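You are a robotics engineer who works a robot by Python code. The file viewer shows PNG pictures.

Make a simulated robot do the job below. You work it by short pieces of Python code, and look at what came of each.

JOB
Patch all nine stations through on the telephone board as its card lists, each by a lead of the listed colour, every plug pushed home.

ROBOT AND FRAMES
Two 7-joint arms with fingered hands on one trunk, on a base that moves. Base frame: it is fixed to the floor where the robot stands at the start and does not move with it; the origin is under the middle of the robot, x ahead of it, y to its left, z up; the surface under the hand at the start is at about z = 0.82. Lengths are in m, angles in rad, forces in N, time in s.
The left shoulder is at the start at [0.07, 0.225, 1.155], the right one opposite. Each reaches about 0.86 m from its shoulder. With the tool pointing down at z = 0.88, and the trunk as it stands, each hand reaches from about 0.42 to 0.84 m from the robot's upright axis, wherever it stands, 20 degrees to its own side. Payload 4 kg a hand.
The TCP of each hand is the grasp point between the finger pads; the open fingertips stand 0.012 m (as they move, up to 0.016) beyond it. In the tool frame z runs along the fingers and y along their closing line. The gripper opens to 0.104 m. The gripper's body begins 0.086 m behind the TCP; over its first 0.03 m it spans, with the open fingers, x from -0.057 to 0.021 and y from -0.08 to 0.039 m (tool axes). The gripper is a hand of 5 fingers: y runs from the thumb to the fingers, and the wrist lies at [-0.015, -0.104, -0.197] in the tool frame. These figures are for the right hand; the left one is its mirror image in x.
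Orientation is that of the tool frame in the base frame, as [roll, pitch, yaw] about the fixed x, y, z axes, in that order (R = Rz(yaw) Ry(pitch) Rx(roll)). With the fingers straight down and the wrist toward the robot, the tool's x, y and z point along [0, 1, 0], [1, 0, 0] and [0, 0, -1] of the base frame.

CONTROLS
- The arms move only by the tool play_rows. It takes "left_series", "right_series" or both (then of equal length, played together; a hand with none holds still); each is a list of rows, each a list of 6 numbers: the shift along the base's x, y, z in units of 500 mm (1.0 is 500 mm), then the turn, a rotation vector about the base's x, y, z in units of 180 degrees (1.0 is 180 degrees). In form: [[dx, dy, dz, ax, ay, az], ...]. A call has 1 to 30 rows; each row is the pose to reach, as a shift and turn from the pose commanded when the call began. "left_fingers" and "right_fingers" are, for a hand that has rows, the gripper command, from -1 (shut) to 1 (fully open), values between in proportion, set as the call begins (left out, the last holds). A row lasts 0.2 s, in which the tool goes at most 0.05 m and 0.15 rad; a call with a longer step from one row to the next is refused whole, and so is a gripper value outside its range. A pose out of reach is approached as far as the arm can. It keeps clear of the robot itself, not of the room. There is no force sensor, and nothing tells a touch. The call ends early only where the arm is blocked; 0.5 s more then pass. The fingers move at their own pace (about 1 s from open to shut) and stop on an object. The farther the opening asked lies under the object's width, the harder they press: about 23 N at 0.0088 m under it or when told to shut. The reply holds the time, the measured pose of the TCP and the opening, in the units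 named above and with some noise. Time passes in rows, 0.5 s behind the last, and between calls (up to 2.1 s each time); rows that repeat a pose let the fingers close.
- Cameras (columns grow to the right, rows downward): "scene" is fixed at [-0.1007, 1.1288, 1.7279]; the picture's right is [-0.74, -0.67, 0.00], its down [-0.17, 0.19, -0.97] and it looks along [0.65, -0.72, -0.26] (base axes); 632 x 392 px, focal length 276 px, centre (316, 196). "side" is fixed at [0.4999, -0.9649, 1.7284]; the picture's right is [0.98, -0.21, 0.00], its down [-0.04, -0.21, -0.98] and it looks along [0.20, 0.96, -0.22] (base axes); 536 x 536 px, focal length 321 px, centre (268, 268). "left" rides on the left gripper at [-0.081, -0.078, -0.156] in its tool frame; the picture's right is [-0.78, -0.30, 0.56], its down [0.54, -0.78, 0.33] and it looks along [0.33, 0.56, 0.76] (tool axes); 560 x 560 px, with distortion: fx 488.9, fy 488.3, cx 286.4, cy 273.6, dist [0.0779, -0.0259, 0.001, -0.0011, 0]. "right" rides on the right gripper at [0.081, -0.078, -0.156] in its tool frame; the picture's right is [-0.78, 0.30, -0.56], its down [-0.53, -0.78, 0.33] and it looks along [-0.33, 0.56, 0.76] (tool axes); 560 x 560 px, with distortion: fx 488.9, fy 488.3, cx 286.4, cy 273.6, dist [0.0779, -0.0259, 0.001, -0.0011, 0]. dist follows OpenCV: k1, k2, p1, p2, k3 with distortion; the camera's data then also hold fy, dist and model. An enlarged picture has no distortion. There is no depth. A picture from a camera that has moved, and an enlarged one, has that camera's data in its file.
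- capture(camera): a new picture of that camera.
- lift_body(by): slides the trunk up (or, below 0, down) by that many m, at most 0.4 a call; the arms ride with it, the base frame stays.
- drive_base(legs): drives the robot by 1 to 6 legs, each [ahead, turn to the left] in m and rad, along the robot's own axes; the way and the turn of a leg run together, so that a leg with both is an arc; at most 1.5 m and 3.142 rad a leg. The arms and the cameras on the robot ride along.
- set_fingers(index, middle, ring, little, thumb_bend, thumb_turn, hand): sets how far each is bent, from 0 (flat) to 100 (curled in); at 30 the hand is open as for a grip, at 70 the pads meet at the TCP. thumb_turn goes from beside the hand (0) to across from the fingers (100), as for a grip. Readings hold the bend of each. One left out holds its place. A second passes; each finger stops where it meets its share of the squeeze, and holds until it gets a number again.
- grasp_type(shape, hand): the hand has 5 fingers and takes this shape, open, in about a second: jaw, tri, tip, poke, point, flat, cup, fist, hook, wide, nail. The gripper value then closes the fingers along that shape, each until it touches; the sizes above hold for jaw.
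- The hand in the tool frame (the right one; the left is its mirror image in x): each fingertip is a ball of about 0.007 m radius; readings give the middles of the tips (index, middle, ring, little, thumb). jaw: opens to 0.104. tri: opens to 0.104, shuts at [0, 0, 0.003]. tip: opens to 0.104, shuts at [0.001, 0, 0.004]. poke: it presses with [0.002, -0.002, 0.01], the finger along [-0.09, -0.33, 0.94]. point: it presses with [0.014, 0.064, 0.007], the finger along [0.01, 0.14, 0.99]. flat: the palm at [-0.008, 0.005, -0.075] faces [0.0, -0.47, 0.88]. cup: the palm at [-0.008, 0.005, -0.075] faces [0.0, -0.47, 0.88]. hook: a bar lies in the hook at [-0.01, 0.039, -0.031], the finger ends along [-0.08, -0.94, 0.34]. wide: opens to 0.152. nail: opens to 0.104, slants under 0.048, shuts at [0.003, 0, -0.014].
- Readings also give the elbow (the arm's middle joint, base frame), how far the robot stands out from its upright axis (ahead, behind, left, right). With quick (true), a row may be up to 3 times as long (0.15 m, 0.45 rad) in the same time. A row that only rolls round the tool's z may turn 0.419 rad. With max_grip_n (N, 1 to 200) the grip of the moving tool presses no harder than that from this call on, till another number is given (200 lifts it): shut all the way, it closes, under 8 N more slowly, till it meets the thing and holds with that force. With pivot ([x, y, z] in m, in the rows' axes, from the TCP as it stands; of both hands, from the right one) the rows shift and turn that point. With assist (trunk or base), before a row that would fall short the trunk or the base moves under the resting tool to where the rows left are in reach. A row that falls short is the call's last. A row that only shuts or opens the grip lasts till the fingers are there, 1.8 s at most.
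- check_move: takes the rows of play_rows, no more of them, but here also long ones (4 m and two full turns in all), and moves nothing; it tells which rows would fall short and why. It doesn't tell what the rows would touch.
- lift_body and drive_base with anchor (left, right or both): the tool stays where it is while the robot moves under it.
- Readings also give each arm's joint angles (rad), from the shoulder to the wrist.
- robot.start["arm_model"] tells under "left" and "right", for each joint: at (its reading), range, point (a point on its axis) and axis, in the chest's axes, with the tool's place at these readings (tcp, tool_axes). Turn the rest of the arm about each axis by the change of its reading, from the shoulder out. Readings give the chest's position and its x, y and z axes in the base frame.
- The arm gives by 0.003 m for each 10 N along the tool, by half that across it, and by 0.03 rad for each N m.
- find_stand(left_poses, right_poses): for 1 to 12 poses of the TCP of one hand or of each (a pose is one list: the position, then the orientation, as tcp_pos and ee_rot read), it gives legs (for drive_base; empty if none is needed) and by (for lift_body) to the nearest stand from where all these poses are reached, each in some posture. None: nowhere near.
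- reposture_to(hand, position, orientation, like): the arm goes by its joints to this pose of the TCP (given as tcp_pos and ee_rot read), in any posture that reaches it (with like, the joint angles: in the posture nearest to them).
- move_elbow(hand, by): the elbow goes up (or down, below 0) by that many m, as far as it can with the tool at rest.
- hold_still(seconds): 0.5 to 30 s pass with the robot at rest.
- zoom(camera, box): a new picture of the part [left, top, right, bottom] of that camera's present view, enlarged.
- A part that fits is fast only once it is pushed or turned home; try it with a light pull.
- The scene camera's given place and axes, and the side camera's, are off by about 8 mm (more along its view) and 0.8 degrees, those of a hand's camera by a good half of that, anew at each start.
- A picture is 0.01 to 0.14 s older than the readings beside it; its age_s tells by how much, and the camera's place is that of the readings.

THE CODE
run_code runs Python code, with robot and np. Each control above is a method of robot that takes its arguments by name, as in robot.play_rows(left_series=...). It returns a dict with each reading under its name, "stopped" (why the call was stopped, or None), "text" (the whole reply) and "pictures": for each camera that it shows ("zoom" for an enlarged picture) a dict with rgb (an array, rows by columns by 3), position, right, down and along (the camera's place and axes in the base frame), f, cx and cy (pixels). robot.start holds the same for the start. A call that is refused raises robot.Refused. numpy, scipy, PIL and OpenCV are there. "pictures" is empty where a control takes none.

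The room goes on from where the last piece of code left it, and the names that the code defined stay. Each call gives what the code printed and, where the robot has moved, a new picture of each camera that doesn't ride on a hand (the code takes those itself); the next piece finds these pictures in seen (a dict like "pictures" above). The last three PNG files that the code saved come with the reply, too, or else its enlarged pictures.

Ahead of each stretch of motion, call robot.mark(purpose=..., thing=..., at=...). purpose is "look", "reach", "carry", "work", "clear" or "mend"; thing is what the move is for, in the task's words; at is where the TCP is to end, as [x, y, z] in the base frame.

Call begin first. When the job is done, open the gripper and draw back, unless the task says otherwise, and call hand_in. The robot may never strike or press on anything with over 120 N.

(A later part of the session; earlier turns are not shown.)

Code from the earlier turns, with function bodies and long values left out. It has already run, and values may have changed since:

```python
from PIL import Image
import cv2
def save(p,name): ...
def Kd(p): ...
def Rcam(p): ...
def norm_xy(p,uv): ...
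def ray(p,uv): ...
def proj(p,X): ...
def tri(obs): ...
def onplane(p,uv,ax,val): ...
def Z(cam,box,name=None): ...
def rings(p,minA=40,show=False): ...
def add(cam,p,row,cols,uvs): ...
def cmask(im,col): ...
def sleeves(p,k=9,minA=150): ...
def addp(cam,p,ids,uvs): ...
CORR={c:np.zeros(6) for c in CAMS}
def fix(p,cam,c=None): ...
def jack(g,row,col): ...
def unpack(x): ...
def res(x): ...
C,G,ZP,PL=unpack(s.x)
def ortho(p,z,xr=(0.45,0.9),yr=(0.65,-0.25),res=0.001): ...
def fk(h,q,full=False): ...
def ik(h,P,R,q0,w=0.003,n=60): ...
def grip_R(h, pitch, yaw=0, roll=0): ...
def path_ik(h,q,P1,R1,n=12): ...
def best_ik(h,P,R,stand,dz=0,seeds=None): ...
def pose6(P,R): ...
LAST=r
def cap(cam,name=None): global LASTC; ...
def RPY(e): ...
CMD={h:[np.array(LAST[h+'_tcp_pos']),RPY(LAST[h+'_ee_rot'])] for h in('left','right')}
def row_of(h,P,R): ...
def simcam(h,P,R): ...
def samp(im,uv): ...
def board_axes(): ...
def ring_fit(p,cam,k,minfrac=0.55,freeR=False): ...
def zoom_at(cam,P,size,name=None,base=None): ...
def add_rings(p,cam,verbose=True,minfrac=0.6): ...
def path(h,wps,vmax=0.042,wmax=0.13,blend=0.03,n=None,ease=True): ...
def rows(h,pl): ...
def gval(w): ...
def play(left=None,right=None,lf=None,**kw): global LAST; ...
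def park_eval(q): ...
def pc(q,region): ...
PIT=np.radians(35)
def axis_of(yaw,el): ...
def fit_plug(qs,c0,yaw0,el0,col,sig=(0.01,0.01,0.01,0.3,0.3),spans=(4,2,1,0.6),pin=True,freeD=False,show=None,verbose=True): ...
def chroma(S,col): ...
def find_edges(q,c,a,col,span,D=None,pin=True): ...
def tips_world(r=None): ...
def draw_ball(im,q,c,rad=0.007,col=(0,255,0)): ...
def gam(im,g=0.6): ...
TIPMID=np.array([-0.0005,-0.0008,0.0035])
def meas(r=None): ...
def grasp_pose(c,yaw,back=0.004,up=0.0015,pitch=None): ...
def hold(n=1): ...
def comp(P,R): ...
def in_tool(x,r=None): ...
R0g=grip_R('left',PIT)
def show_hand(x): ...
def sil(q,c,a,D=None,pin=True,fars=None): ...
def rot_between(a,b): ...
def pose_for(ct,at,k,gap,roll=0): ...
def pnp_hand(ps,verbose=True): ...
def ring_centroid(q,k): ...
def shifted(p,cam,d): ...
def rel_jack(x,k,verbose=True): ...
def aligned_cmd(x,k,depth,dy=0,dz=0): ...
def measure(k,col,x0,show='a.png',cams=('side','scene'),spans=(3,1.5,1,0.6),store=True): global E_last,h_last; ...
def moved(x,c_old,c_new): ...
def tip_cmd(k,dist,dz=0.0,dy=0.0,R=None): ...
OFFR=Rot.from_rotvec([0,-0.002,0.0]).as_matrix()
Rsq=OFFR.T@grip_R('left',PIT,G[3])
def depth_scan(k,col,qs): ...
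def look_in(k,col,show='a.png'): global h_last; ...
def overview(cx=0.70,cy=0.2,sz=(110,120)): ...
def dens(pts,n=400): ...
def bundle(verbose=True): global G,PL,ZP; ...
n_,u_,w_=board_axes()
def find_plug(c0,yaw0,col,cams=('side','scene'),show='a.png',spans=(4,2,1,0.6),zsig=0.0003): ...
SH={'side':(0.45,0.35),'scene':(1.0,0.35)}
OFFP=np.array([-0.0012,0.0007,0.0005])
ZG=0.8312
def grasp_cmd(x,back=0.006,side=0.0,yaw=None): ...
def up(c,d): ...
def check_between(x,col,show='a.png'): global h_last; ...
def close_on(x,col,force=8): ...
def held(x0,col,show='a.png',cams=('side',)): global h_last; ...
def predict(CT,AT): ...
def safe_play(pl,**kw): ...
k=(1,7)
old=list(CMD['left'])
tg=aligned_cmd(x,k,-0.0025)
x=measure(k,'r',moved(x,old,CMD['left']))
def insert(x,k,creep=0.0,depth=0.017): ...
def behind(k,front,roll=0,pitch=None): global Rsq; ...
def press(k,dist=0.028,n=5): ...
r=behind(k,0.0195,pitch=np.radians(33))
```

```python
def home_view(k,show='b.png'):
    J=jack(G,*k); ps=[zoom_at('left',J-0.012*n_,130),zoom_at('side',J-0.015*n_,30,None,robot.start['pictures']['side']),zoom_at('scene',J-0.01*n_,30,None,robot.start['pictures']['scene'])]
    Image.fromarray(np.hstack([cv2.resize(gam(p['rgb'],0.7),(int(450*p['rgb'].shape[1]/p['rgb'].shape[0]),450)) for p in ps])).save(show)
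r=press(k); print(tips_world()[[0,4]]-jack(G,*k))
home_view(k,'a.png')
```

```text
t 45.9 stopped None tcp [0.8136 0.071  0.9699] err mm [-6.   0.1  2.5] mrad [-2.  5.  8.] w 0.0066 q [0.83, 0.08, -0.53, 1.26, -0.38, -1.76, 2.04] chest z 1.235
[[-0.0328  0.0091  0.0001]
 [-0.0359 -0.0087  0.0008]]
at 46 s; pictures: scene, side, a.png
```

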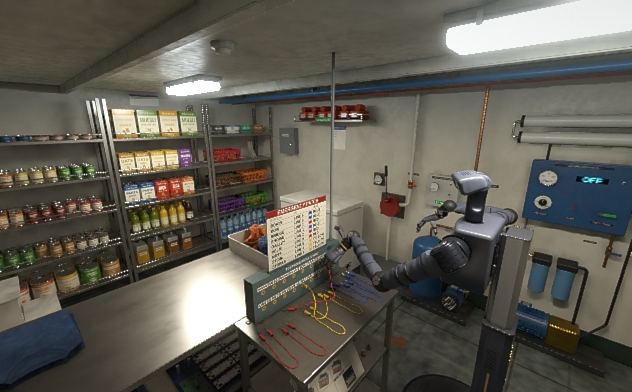

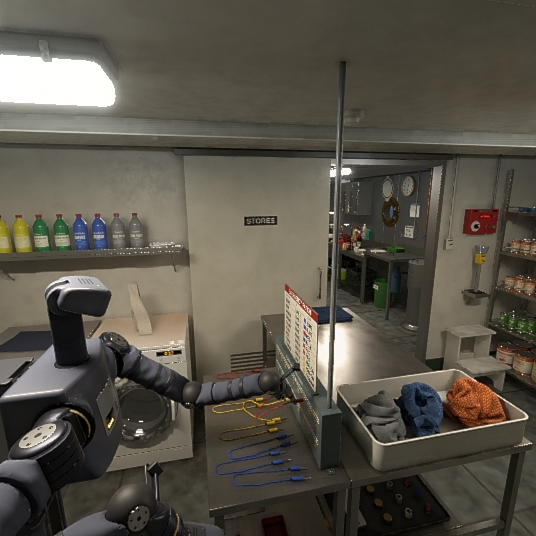

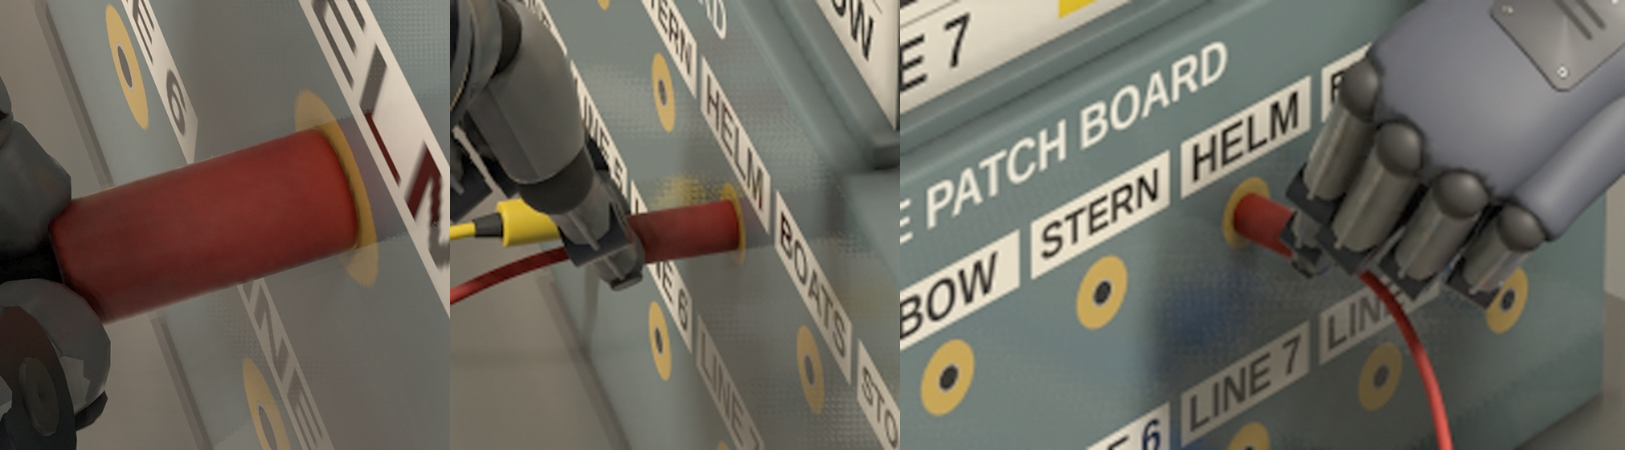

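```python
def seam(k,show='b.png'):
    J=jack(G,*k); p=zoom_at('left',J-0.002*n_,94); q=fix(p,'left'); Image.fromarray(gam(p['rgb'],0.7)).save(show); print('px/mm',round(q['f']/((J-q['position'])@q['along'])/1000,1))
seam(k)
p=zoom_at('scene',[0.77,0.33,0.83],60,'c.png'); q=fix(p,'scene'); print([(o,onplane(q,o[1:3],2,ZP)) for o in sleeves(p,11)])
```

```text
px/mm 15.6
[(('r', 568.9, 101.0, 957, 94.8, 10.1), array([0.731 , 0.1948, 0.8291])), (('r', 415.3, 139.7, 2035, 198.1, 10.8), array([0.7662, 0.2675, 0.8291])), (('r', 269.6, 180.6, 2017, 68.8, 28.9), array([0.796 , 0.3359, 0.8291])), (('r', 266.7, 361.2, 2231, 69.1, 32.7), array([0.708 , 0.4189, 0.8291])), (('y', 588.0, 37.4, 2122, 87.8, 28.9), array([0.7584, 0.1492, 0.8291])), (('y', 204.9, 26.6, 194, 16.5, 11.5), array([0.9107, 0.2753, 0.8291])), (('y', 189.7, 55.1, 196, 16.4, 11.6), array([0.8982, 0.2966, 0.8291])), (('y', 616.7, 67.1, 212, 19.1, 10.8), array([0.7313, 0.1581, 0.8291])), (('y', 98.2, 90.3, 255, 20.0, 12.7), array([0.9102, 0.3464, 0.8291])), (('y', 83.9, 119.6, 235, 18.7, 12.3), array([0.8974, 0.366 , 0.8291])), (('y', 525.3, 231.0, 4748, 198.4, 96.9), array([0.6819, 0.2805, 0.8291])), (('y', 432.5, 218.9, 1768, 63.8, 27.5), array([0.7196, 0.3034, 0.8291]))]
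at 46 s; pictures: b.png, c.png
```

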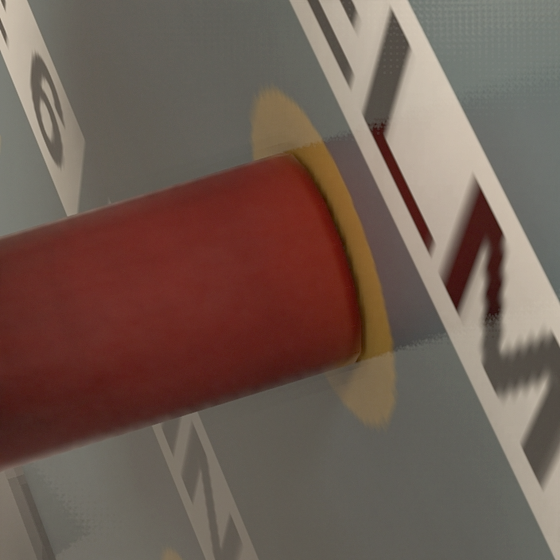

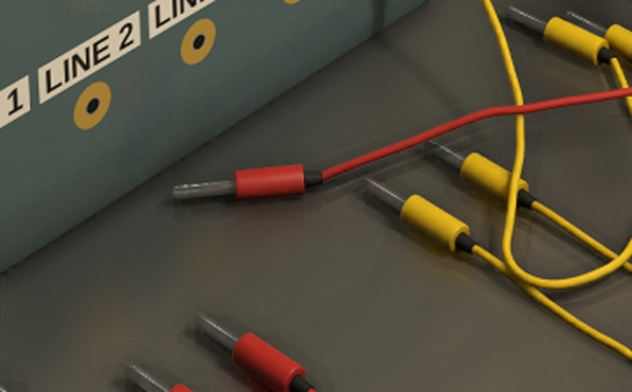

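```python
xp=find_plug([0.796,0.3359,ZP],0.9,'r',cams=('scene',))
def hand_pts(P,R):
    return {'cam':P+R@np.array([-0.081,-0.078,-0.156]),'wrist':P+R@np.array([0.015,-0.104,-0.197]),'thumbbase':P+R@np.array([-0.005,-0.06,-0.09])}
for yw in(0.3,0.45,0.6,0.75,0.9):
    g=grasp_cmd(xp,back=0.002,yaw=yw); c=tuple(CMD['left'])
    pl=path('left',[up(c,[-0.03,0.0,0.03]),up(g,[-0.03,-0.02,0.10]),g])
    b=best_ik('left',g[0],g[1],(0.1126,-0.1402,0.008),0.08)
    print(yw,None if b is None else (round(b[0],2),b[1]+1),hand_pts(*g),robot.check_move(left_series=rows('left',pl))['text'].split('\n')[0][:150])
```

```text
plug [0.7963 0.3362 0.8291] yaw 1.014 el 0.081 sd mm [0.31 0.27 0.3 ] [0.015 0.011] n [83] inl 67 
0.3 (np.float64(0.46), 7) {'cam': array([0.7943, 0.2536, 1.0054]), 'wrist': array([0.7044, 0.1986, 0.9841]), 'thumbbase': array([0.7655, 0.2636, 0.9078])} every row is in reach
0.45 (np.float64(0.38), 7) {'cam': array([0.8066, 0.254 , 1.0054]), 'wrist': array([0.7259, 0.1862, 0.9841]), 'thumbbase': array([0.7766, 0.2596, 0.9078])} every row is in reach
0.6 (np.float64(0.32), 7) {'cam': array([0.8187, 0.2563, 1.0054]), 'wrist': array([0.749 , 0.1771, 0.9841]), 'thumbbase': array([0.7882, 0.2573, 0.9078])} every row is in reach
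0.75 None {'cam': array([0.8303, 0.2603, 1.0054]), 'wrist': array([0.7732, 0.1716, 0.984 ]), 'thumbbase': array([0.8   , 0.2568, 0.9078])} left hand would fall short: row 11 (row 11: joint 4 at its end (1 is at the shoulder); short by 0.009 m and 0.0 rad; the last pose is in reach with th
0.9 None {'cam': array([0.8412, 0.266 , 1.0054]), 'wrist': array([0.798 , 0.1698, 0.984 ]), 'thumbbase': array([0.8117, 0.258 , 0.9078])} left hand would fall short: row 11, 12 (row 11: the arm is stretched; short by 0.031 m and 0.0 rad; the last pose is in reach with the trunk moved by
at 46 s; pictures: scene, side, a.png
```

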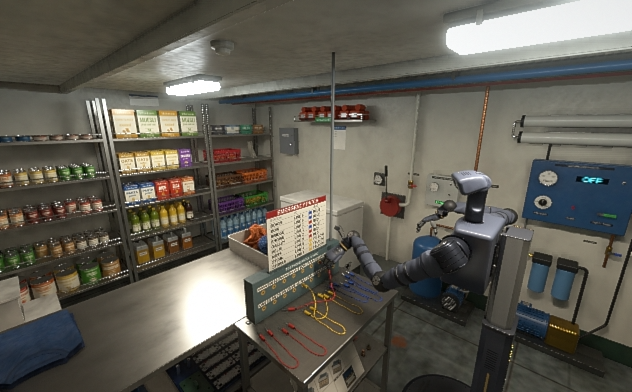

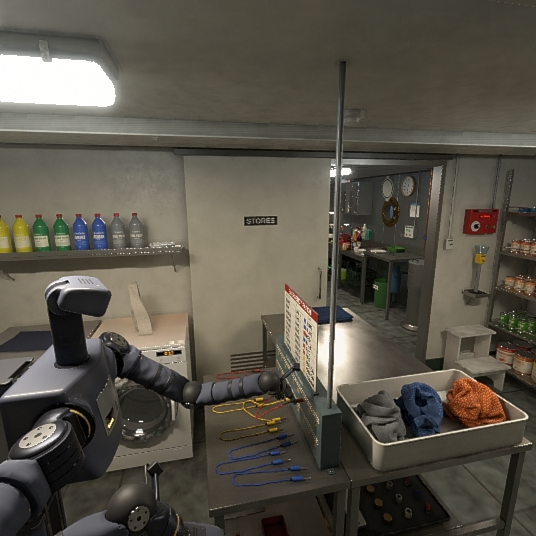

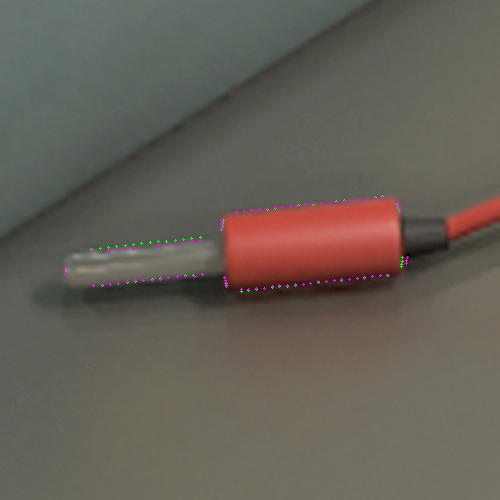

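```python
def grasp_cmd(x,back=0.006,side=0.0,yaw=None,pitch=None):
    yaw=x[3] if yaw is None else yaw; pitch=pitch or PIT
    R=grip_R('left',pitch,yaw); P=np.array([x[0],x[1],ZP])-back*axis_of(x[3],0)-R@TIPMID+side*np.array([-np.sin(yaw),np.cos(yaw),0])
    P,R=comp(P,R); P[2]=ZG+(TIPMID[2]*(np.cos(pitch)-np.cos(PIT))); return P,R
def release(w=0.024,d=(-0.022,0,0.026)):
    c=tuple(CMD['left']); return play(left=[up(c,[-0.008,0,0]),up(c,[d[0]*0.75,d[1]*0.5,d[2]*0.5]),up(c,d)],lf=gval(w))
g=grasp_cmd(xp,back=0.002,yaw=0.7,pitch=np.radians(40)); print(hand_pts(*g))
robot.mark(purpose='clear',thing='red plug in HELM',at=(CMD['left'][0]+[-0.022,0,0.026]).tolist())
r=release(0.028)
robot.mark(purpose='reach',thing='red lead for HELM, second plug',at=g[0].tolist())
c=tuple(CMD['left']); hv=up(g,[-0.004,-0.002,0.028])
pl=path('left',[(np.array([0.765,0.17,1.0]),grip_R('left',np.radians(36),0.15)),up(g,[-0.015,-0.01,0.10]),hv],blend=0.03,vmax=0.04); print(len(pl))
print(robot.check_move(left_series=rows('left',pl+[g]))['text'].split('\n')[0])
r=safe_play(pl)
xp=find_plug(xp[:3],0.95,'r',cams=('left','side','scene'),zsig=0.002); cap('left','b.png'); zoom_at('side',[0.77,0.28,0.88],70,'c.png');
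```

```text
{'cam': array([0.8153, 0.2485, 1.0025]), 'wrist': array([0.7556, 0.1642, 0.9724]), 'thumbbase': array([0.7914, 0.2521, 0.9032])}
t 47.1 stopped None tcp [0.7971 0.0726 0.9936] err mm [-0.5  1.7  0.2] mrad [-2.  2.  1.] w 0.0296 q [0.82, 0.1, -0.52, 1.39, -0.38, -1.85, 1.98] chest z 1.2355
10
every row is in reach
t 49.6 stopped None tcp [0.7904 0.3306 0.8618] err mm [ 0.5 -0.1  2.8] mrad [-3. -3.  0.] w 0.0296 q [0.89, 0.22, -0.3, 0.64, -0.55, -1.52, 2.57] chest z 1.2355
plug [0.7964 0.3363 0.8288] yaw 0.884 el -0.010 sd mm [0.04 0.05 0.04] [0.001 0.002] n [72, 62, 71] inl 130
at 50 s; pictures: scene, side, a.png, b.png, c.png
```

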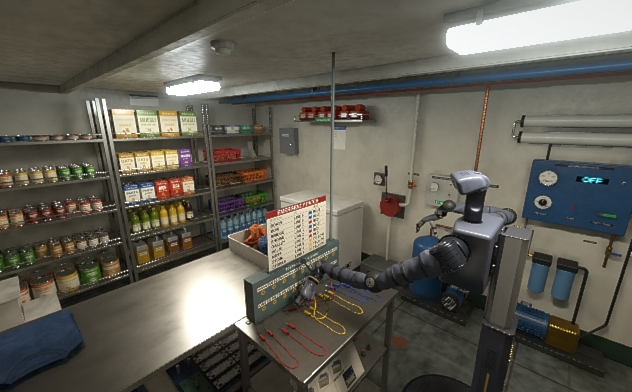

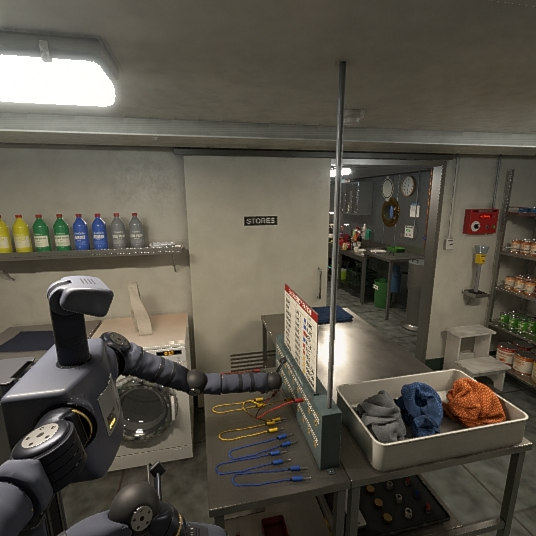

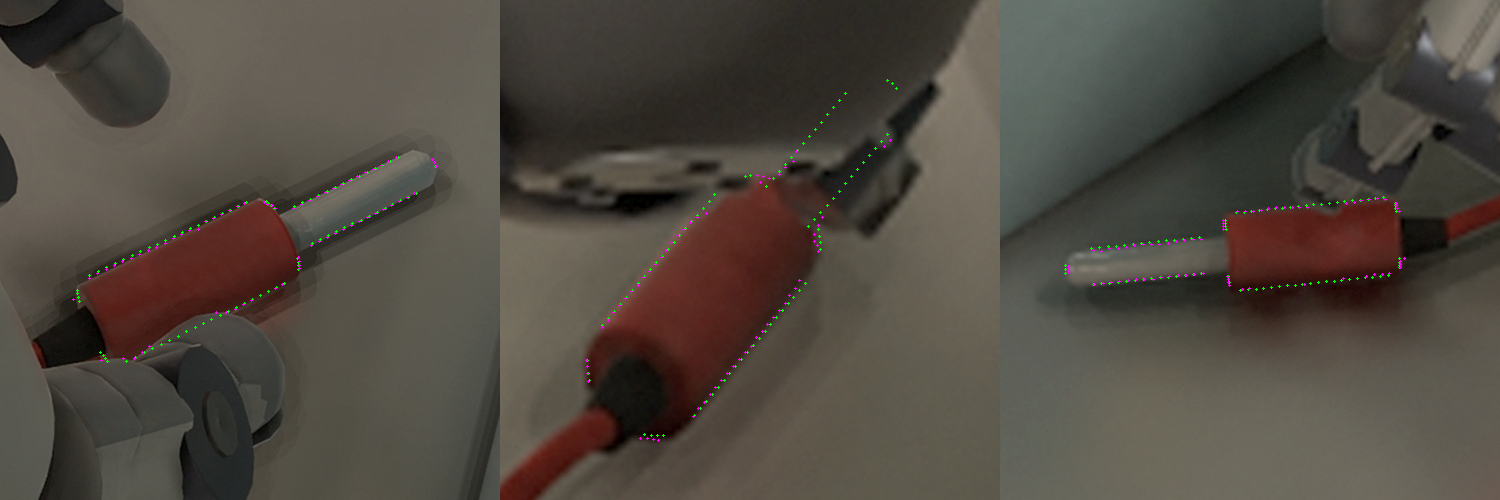

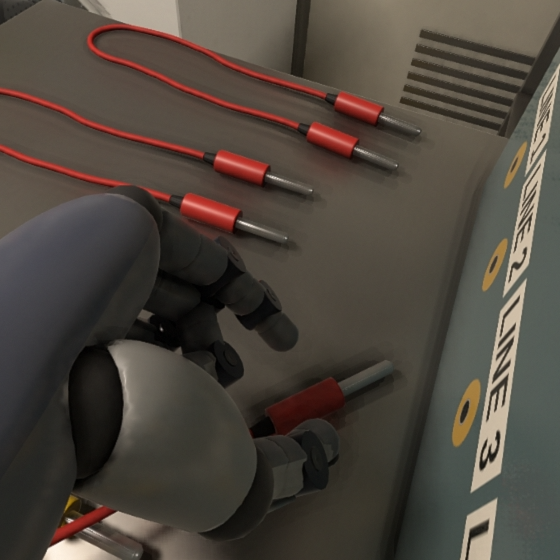

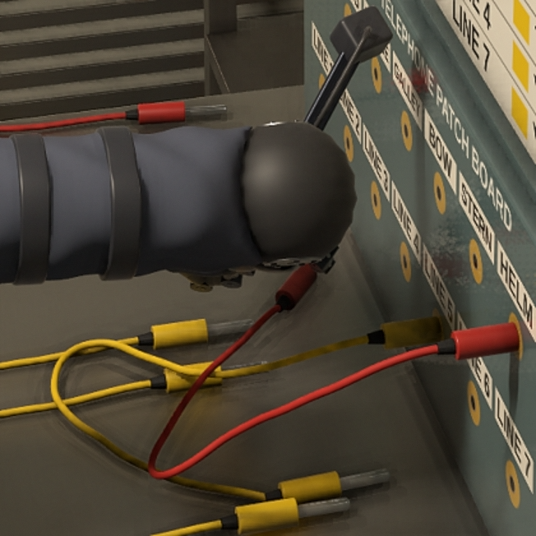

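```python
def true_offset():
    """true TCP minus command, from the rings that the hand camera sees"""
    h=cap('left'); qb=fix(h,'left'); ps=[]
    for row in(0,1):
        for c in range(1,10):
            J=jack(G,row,c)
            if not 0.06<(J-qb['position'])@qb['along']<0.45: continue
            uv=proj(qb,J)[0]
            if 12<uv[0]<548 and 12<uv[1]<548 and not any(((lambda v:(v.min()>60)&(v.max()<500))(proj(fix(p,'left'),J)[0])) for p in ps): ps.append(zoom_at('left',J,230,None,h))
    e,obs=pnp_hand(ps); q1=fix(h,'left',CORR['left']+e); Pm,Rm=meas()
    Pt=q1['position']+Rcam(q1)@Rcam(qb).T@(Pm-qb['position']); return Pt-CMD['left'][0]
o=true_offset(); print(o*1000)
Zoff=(o[2]+0.0)*0.7+0.3*0.0005
g=grasp_cmd(xp,back=0.003,yaw=0.71,pitch=np.radians(40)); g=up(g,[OFFP[0]-o[0],OFFP[1]-o[1],0.0005-Zoff]); print(g[0])
r=safe_play(path('left',[g],n=3)); print(tips_world()[[0,4]])
xh=check_between(xp,'r')
```

```text
pnp [(0, 1), (0, 2), (0, 3)] [ 1.8  0.6  0.8 -0.4 -0.3 -0.2] res px 0.1
[0.0092 0.0837 3.2734]
[0.792  0.3328 0.8291]
t 50.6 stopped None tcp [0.7918 0.3318 0.834 ] err mm [-0.2 -1.   4.9] mrad [ 0.  1. -2.] w 0.0296 q [0.96, 0.18, -0.31, 0.4, -0.57, -1.4, 2.66] chest z 1.235
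[[0.7798 0.35   0.8309]
 [0.8076 0.3165 0.832 ]]
in hand (fwd,left,up mm from TCP) [ 7.89  1.61 -9.8 ] axis [ 0.979  0.188 -0.082] tipmid [ 2.2 -0.1 -2.8]
at 51 s; pictures: scene, side, a.png
```

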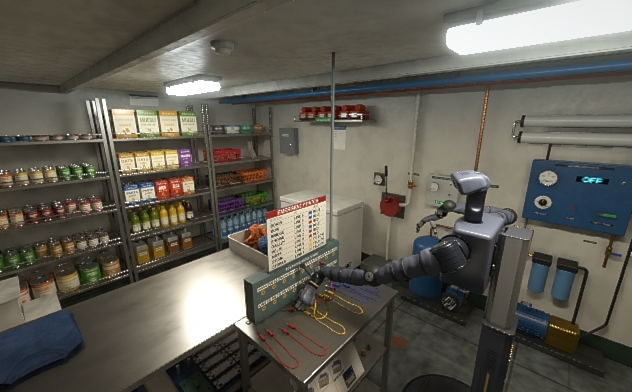

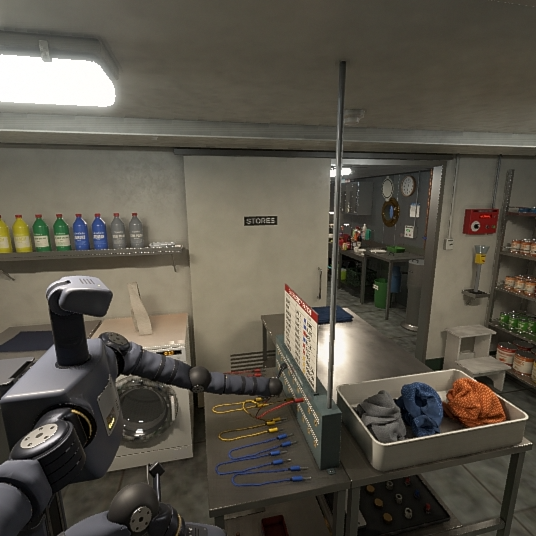

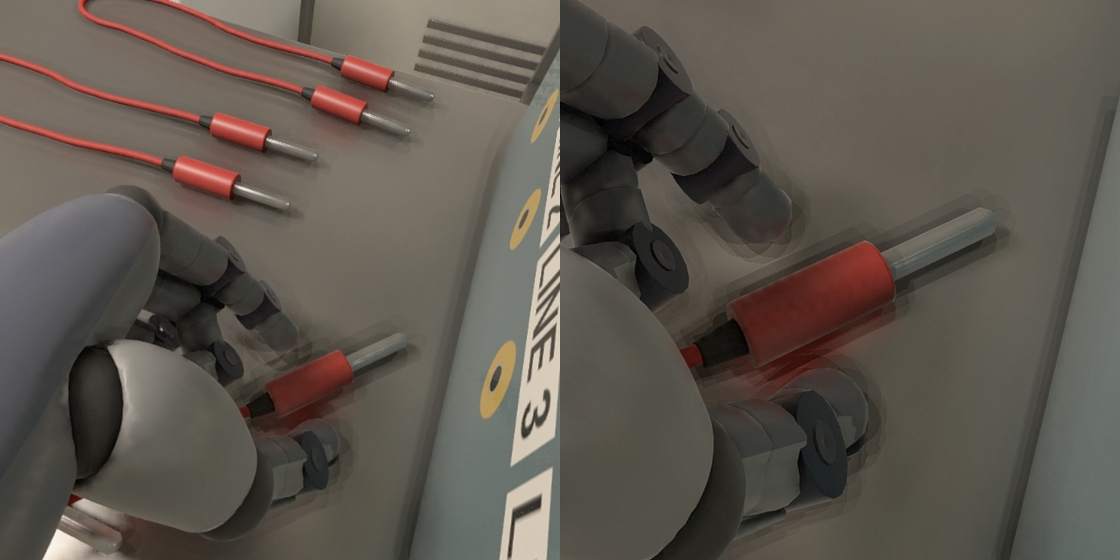

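```python
zoom_at('scene',[0.75,0.31,0.84],50,'a.png'); zoom_at('side',[0.75,0.30,0.84],50,'b.png'); print(LAST['left_fingertips'],LAST['left_bend']); print(true_offset()*1000)
```

```text
[[-0.0001, 0.0216, 0.0042], [0.0096, -0.0034, -0.0472], [0.0252, -0.0075, -0.0556], [0.0355, -0.0093, -0.0626], [-0.0003, -0.0219, 0.0028]] [59.0, 93.0, 95.0, 96.0, 59.0, 100.0]
pnp [(0, 2), (0, 2), (0, 3)] [ 2.6  0.7  0.5 -0.8 -0.2 -0.7] res px 0.5
[-0.9792 -1.1451  5.7394]
at 51 s; pictures: a.png, b.png
```

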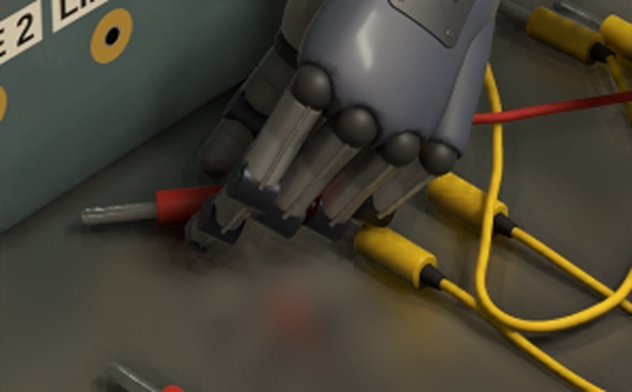

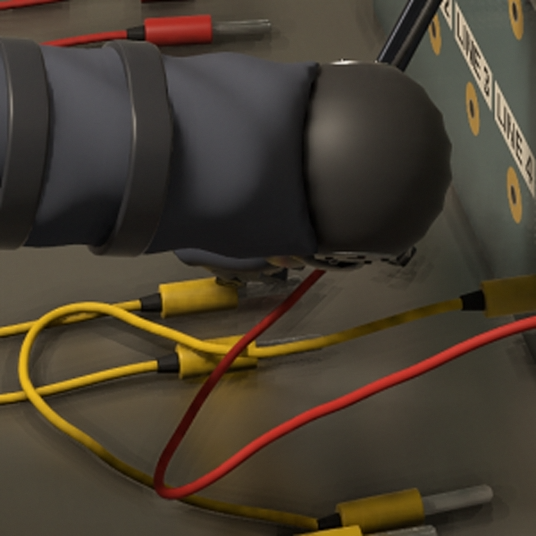

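```python
r=safe_play(path('left',[up(tuple(CMD['left']),[0.001,0.001,-0.003])],n=1)); print(tips_world()[[0,4]]); print(true_offset()+CMD['left'][0])
xh=check_between(xp,'r')
```

```text
t 51.7 stopped None tcp [0.7937 0.3324 0.8342] err mm [ 0.7 -1.4  8.1] mrad [-2.  9. -2.] w 0.0297 q [0.99, 0.17, -0.31, 0.33, -0.57, -1.36, 2.68] chest z 1.235
[[0.7817 0.3506 0.8311]
 [0.8095 0.3171 0.8321]]
pnp [(0, 1), (0, 2), (0, 3)] [-0.8 -0.4  1.2 -0.4  0.1  0.3] res px 0.1
[0.7933 0.3321 0.8338]
in hand (fwd,left,up mm from TCP) [ 5.78  2.31 -7.75] axis [ 0.979  0.19  -0.078] tipmid [ 2.2 -0.1 -2.8]
at 52 s; pictures: scene, side, a.png
```

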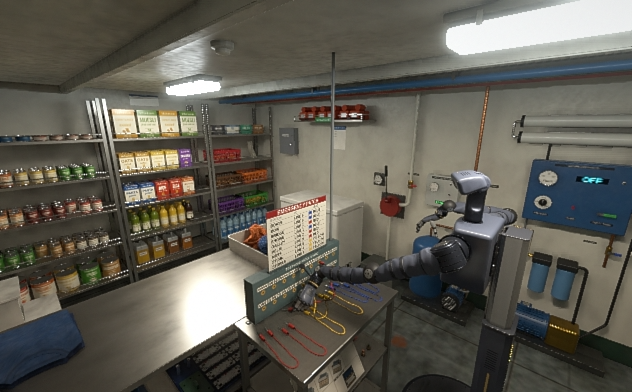

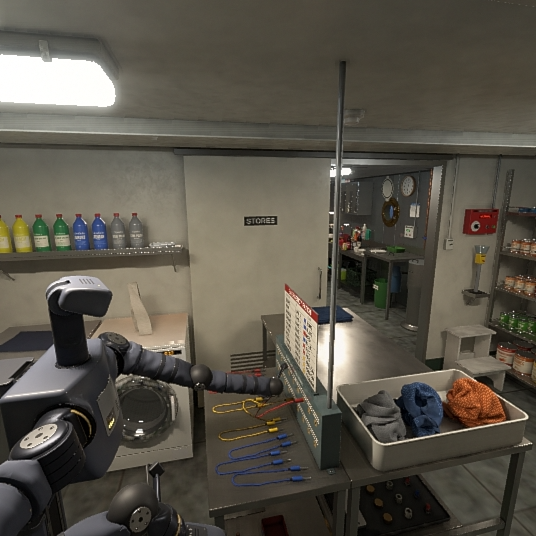

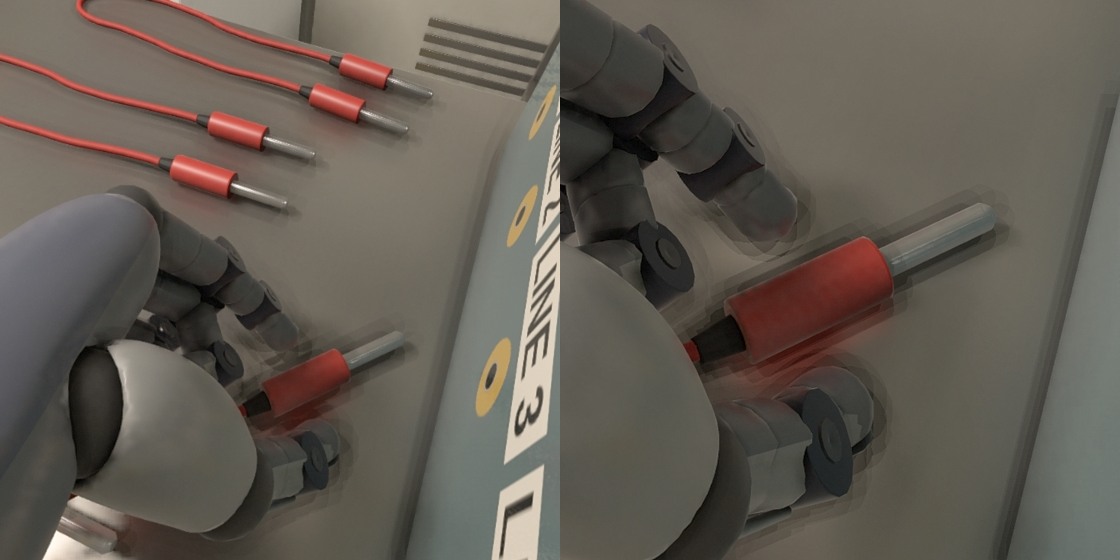

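```python
g=grasp_cmd(xp,back=0.003,yaw=0.65,pitch=np.radians(36.5)); g=up(g,[-0.001,0.001,0]); g[0][2]=0.8288; print(hand_pts(*g))
r=safe_play(path('left',[g],n=2)); print(tips_world()[[0,4]]); print(true_offset()+CMD['left'][0])
xh=check_between(xp,'r')
```

```text
{'cam': array([0.8178, 0.2546, 1.0023]), 'wrist': array([0.7526, 0.1724, 0.9783]), 'thumbbase': array([0.7893, 0.2557, 0.9041])}
t 52.9 stopped None tcp [0.7928 0.3323 0.8305] err mm [ 0.5 -1.1  1.7] mrad [-3. -4. -1.] w 0.0298 q [0.92, 0.2, -0.29, 0.49, -0.53, -1.4, 2.55] chest z 1.2353
[[0.7818 0.3511 0.8271]
 [0.8078 0.3159 0.8292]]
pnp [(0, 1), (0, 2), (0, 3)] [-1.   0.1  0.5 -0.2  0.6 -0.8] res px 0.5
[0.793  0.3312 0.8307]
in hand (fwd,left,up mm from TCP) [ 7.93 -1.88 -5.7 ] axis [ 0.974  0.225 -0.015] tipmid [ 2.2 -0.3 -2.4]
at 54 s; pictures: scene, side, a.png
```

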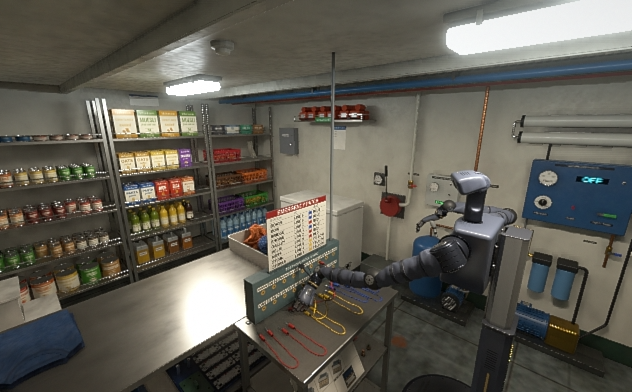

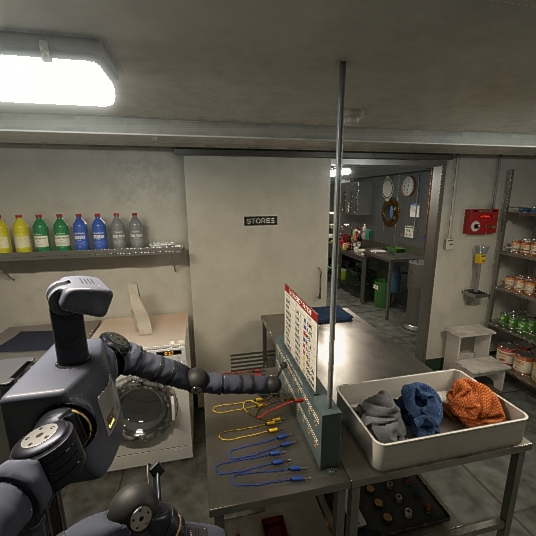

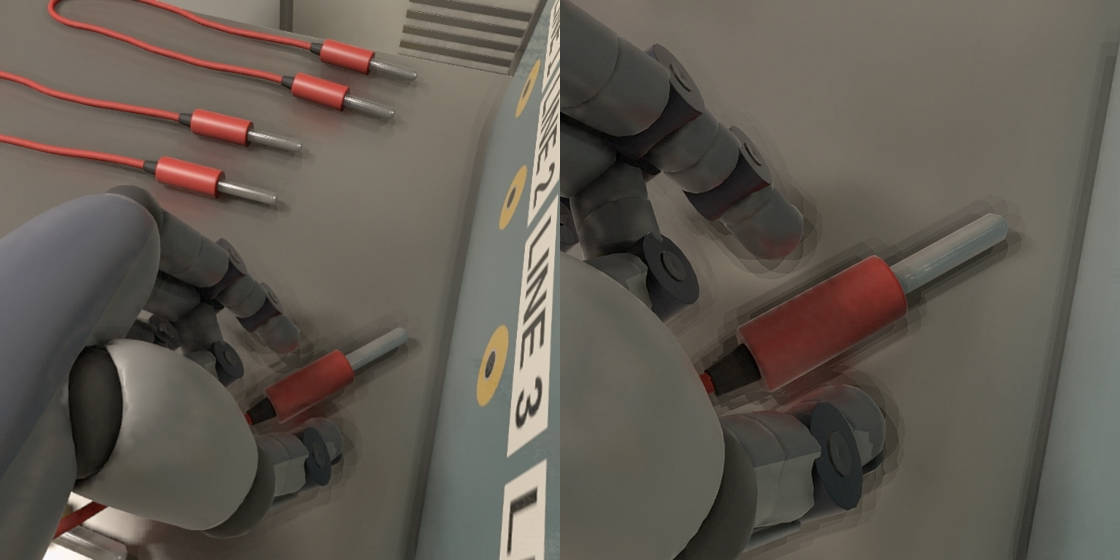

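```python
xh=close_on(xp,'r'); 
robot.mark(purpose='carry',thing='red lead, plug for LINE 9',at=[0.785,-0.061,0.885])
old=list(CMD['left']); r=play(left=path('left',[up(old,[-0.008,-0.006,0.032])],n=3)); print(r['left_fingertips'][0],r['left_fingertips'][4])
xh=held(moved(xh,old,CMD['left']),'r',show='b.png')
```

```text
t 54.5 stopped None tcp [0.7936 0.3326 0.8314] err mm [ 1.3 -0.8  2.6] mrad [-1. -8.  0.] w 0.0114 q [0.92, 0.2, -0.29, 0.49, -0.53, -1.4, 2.55] chest z 1.2353
[-0.0013, 0.0137, 0.0055] [-0.0013, -0.0143, 0.0034]
in hand (fwd,left,up mm from TCP) [ 5.87  1.91 -6.73] axis [ 0.985  0.174 -0.004] tipmid [ 3.6 -0.3 -2.9]
t 55.7 stopped None tcp [0.7845 0.3274 0.8599] err mm [ 0.2 -0.  -0.9] mrad [-2. -4. -4.] w 0.0073 q [0.84, 0.24, -0.27, 0.75, -0.52, -1.54, 2.46] chest z 1.2354
[-0.001, 0.0102, 0.0034] [0.0001, -0.014, 0.0025]
plug [0.7894 0.33   0.8554] yaw 0.663 el 0.133 sd mm [0.04 0.19 0.38] [0.004 0.009] n [70] inl 55 
in hand (fwd,left,up mm from TCP) [ 5.35 -0.92 -4.63] axis [0.994 0.016 0.107] tipmid [ 2.1 -1.9 -2.2]
at 56 s; pictures: scene, side, a.png, b.png
```

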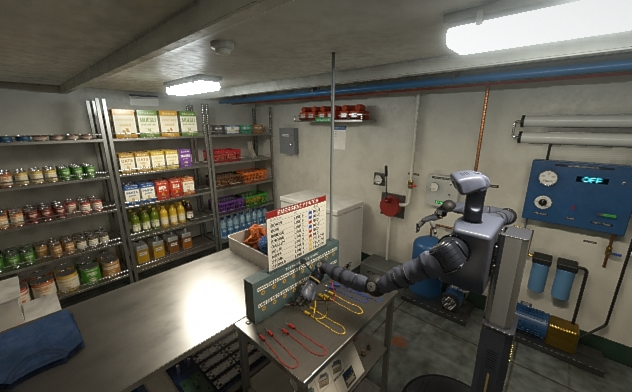

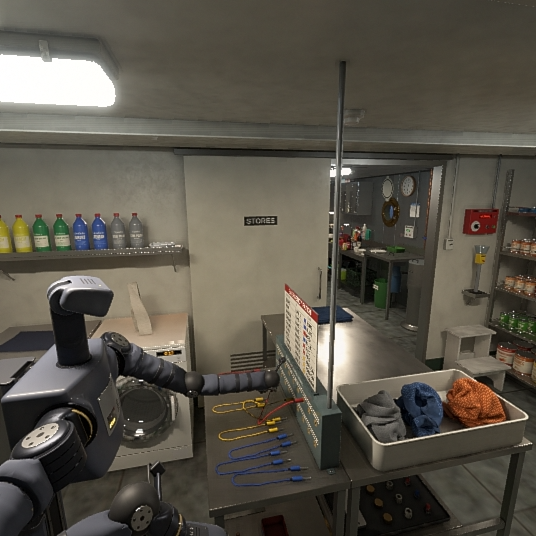

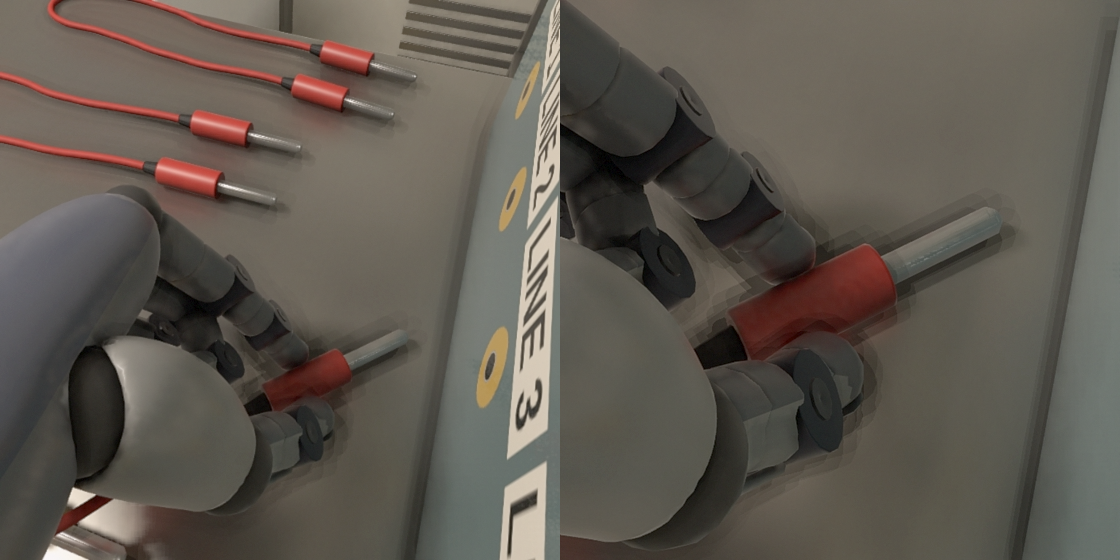

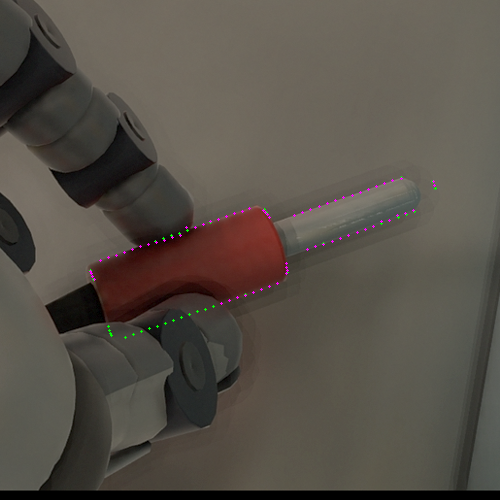

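```python
def held(x0,col,show='a.png',cams=('side','scene'),els=(0,)):
    global h_last
    h_last=cap('left'); a=axis_of(*x0[3:5]); qs=[fix(zoom_at('left',x0[:3]+0.015*a,250,None,h_last),'left')]
    for cam in cams: qs.append(shifted(zoom_at(cam,x0[:3]+0.015*a,40 if cam=='side' else 44,None,robot.start['pictures'][cam]),cam,SH[cam]))
    xh=fit_plug(qs,x0[:3],x0[3],x0[4],col,show=show,sig=(0.01,0.01,0.005,0.3,0.3),spans=(4,3,2,2,1,0.6)); show_hand(xh); return xh
x0=xh.copy(); x0[4]=-0.1; xh=held(x0,'r')
```

```text
plug [0.7893 0.3297 0.8556] yaw 0.730 el -0.035 sd mm [0.03 0.04 0.06] [0.001 0.002] n [69, 19, 54] inl 106 
in hand (fwd,left,up mm from TCP) [ 5.16 -1.03 -4.46] axis [ 0.995  0.083 -0.061] tipmid [ 2.1 -1.9 -2.2]
at 56 s; pictures: a.png
```

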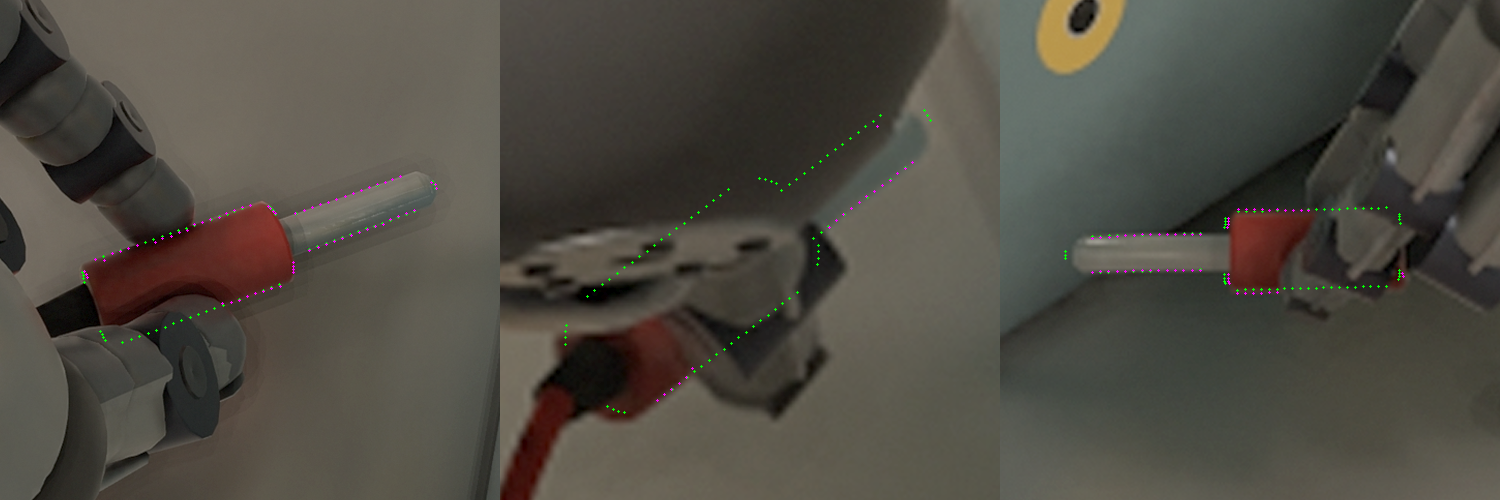

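```python
CT,AT=in_tool(xh); k=(0,9); ROLL=-0.25
AT=R0g.T@axis_of(0.04,0.02)
Pi,Ri=pose_for(CT,AT,k,0.007,roll=ROLL); ci=comp(Pi,Ri); c=tuple(CMD['left'])
Rm_=comp(Pi,grip_R('left',PIT,0.0,-0.15))[1]
pl=path('left',[(np.array([0.765,0.28,0.96]),grip_R('left',PIT,0.35)),(np.array([0.755,0.13,1.015]),Rm_),(np.array([0.755,0.0,1.015]),ci[1]),(np.array([0.765,-0.058,0.94]),ci[1]),up(ci,[-0.012,0,0.004]),ci],blend=0.025,vmax=0.04); print(len(pl))
r=safe_play(pl)
x=measure(k,'r',predict(CT,AT),show='c.png',spans=(4,3,2,1,0.6)); show_hand(x); overview(0.70,0.08);
```

```text
16
t 59.4 stopped None tcp [ 0.7908 -0.0599  0.8869] err mm [-2.4 -0.1  1.7] mrad [ 0. -4. -4.] w 0.0071 q [0.76, -0.03, -0.7, 1.19, -0.2, -1.64, 2.37] chest z 1.2358
pnp [(0, 9), (0, 7), (0, 8), (0, 8), (1, 8), (0, 8), (0, 9)] [ 2.6 -1.2 -0.  -2.3  0.6  0.7] res px 0.2
plug [ 0.7968 -0.0634  0.8829] yaw 0.023 el -0.089 sd mm [0.03 0.03 0.05] [0.001 0.002] n [65, 61, 21] inl 121 
tip rel jack mm (in,left,up) [-7.43 -1.38 -2.83] yaw 0.013 el -0.089
in hand (fwd,left,up mm from TCP) [ 6.2  -2.14 -4.67] axis [ 0.995  0.079 -0.064] tipmid [ 2.7 -1.5 -2.3]
at 59 s; pictures: scene, side, c.png, a.png, b.png
```

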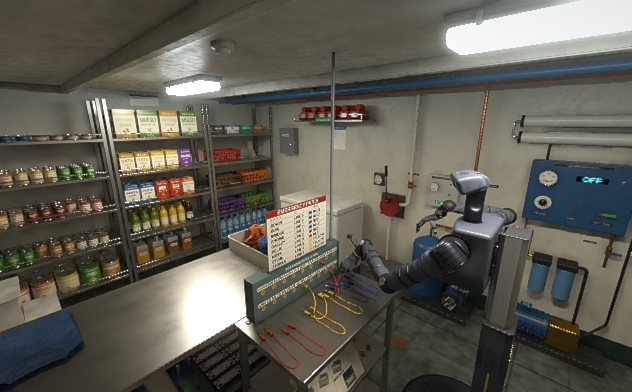

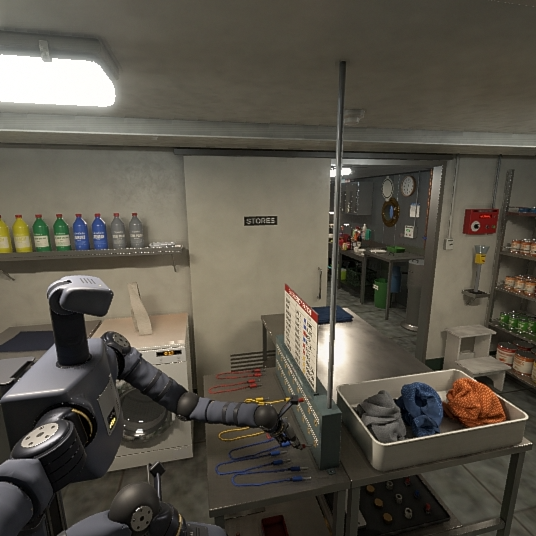

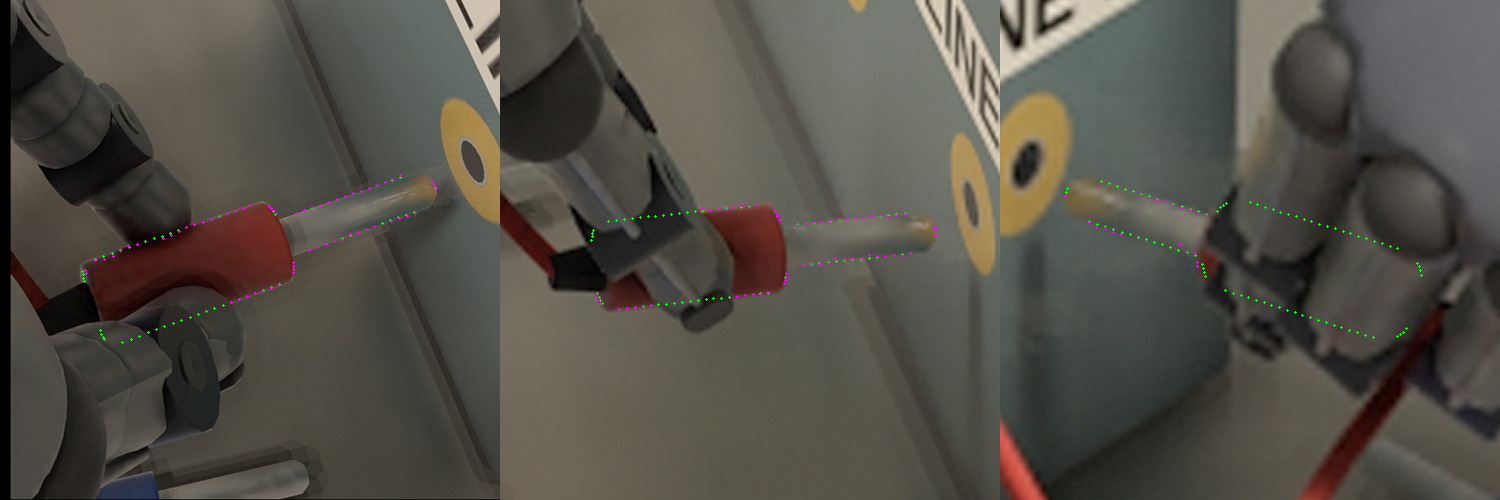

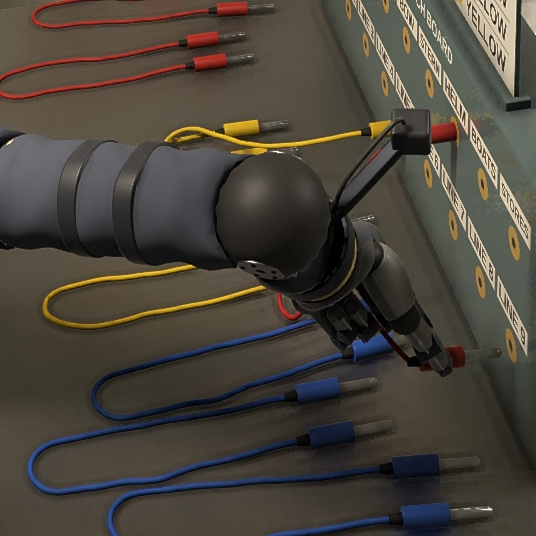

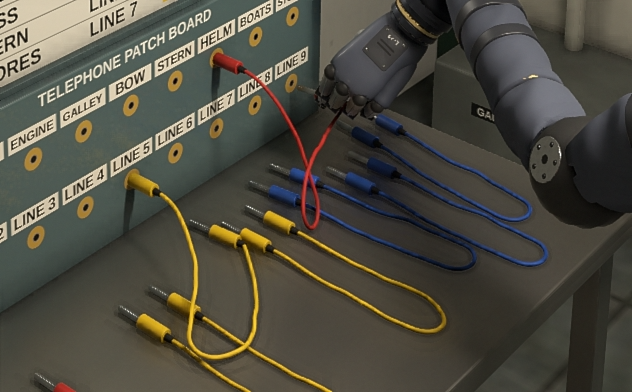

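```python
zoom_at('scene',[0.765,-0.03,0.90],36,'a.png'); zoom_at('side',[0.765,-0.03,0.90],40,'b.png'); h=cap('left'); Image.fromarray(gam(h['rgb'],0.6)).save('c.png'); print(LAST['left_fingertips'],LAST['left_bend'])
```

```text
[[-0.001, 0.0102, 0.0034], [0.0079, -0.0037, -0.0581], [0.0246, -0.0041, -0.0648], [0.0356, -0.0054, -0.0698], [-0.0008, -0.0132, 0.0035]] [66.0, 100.0, 100.0, 100.0, 66.0, 100.0]
at 59 s; pictures: a.png, b.png, c.png
```

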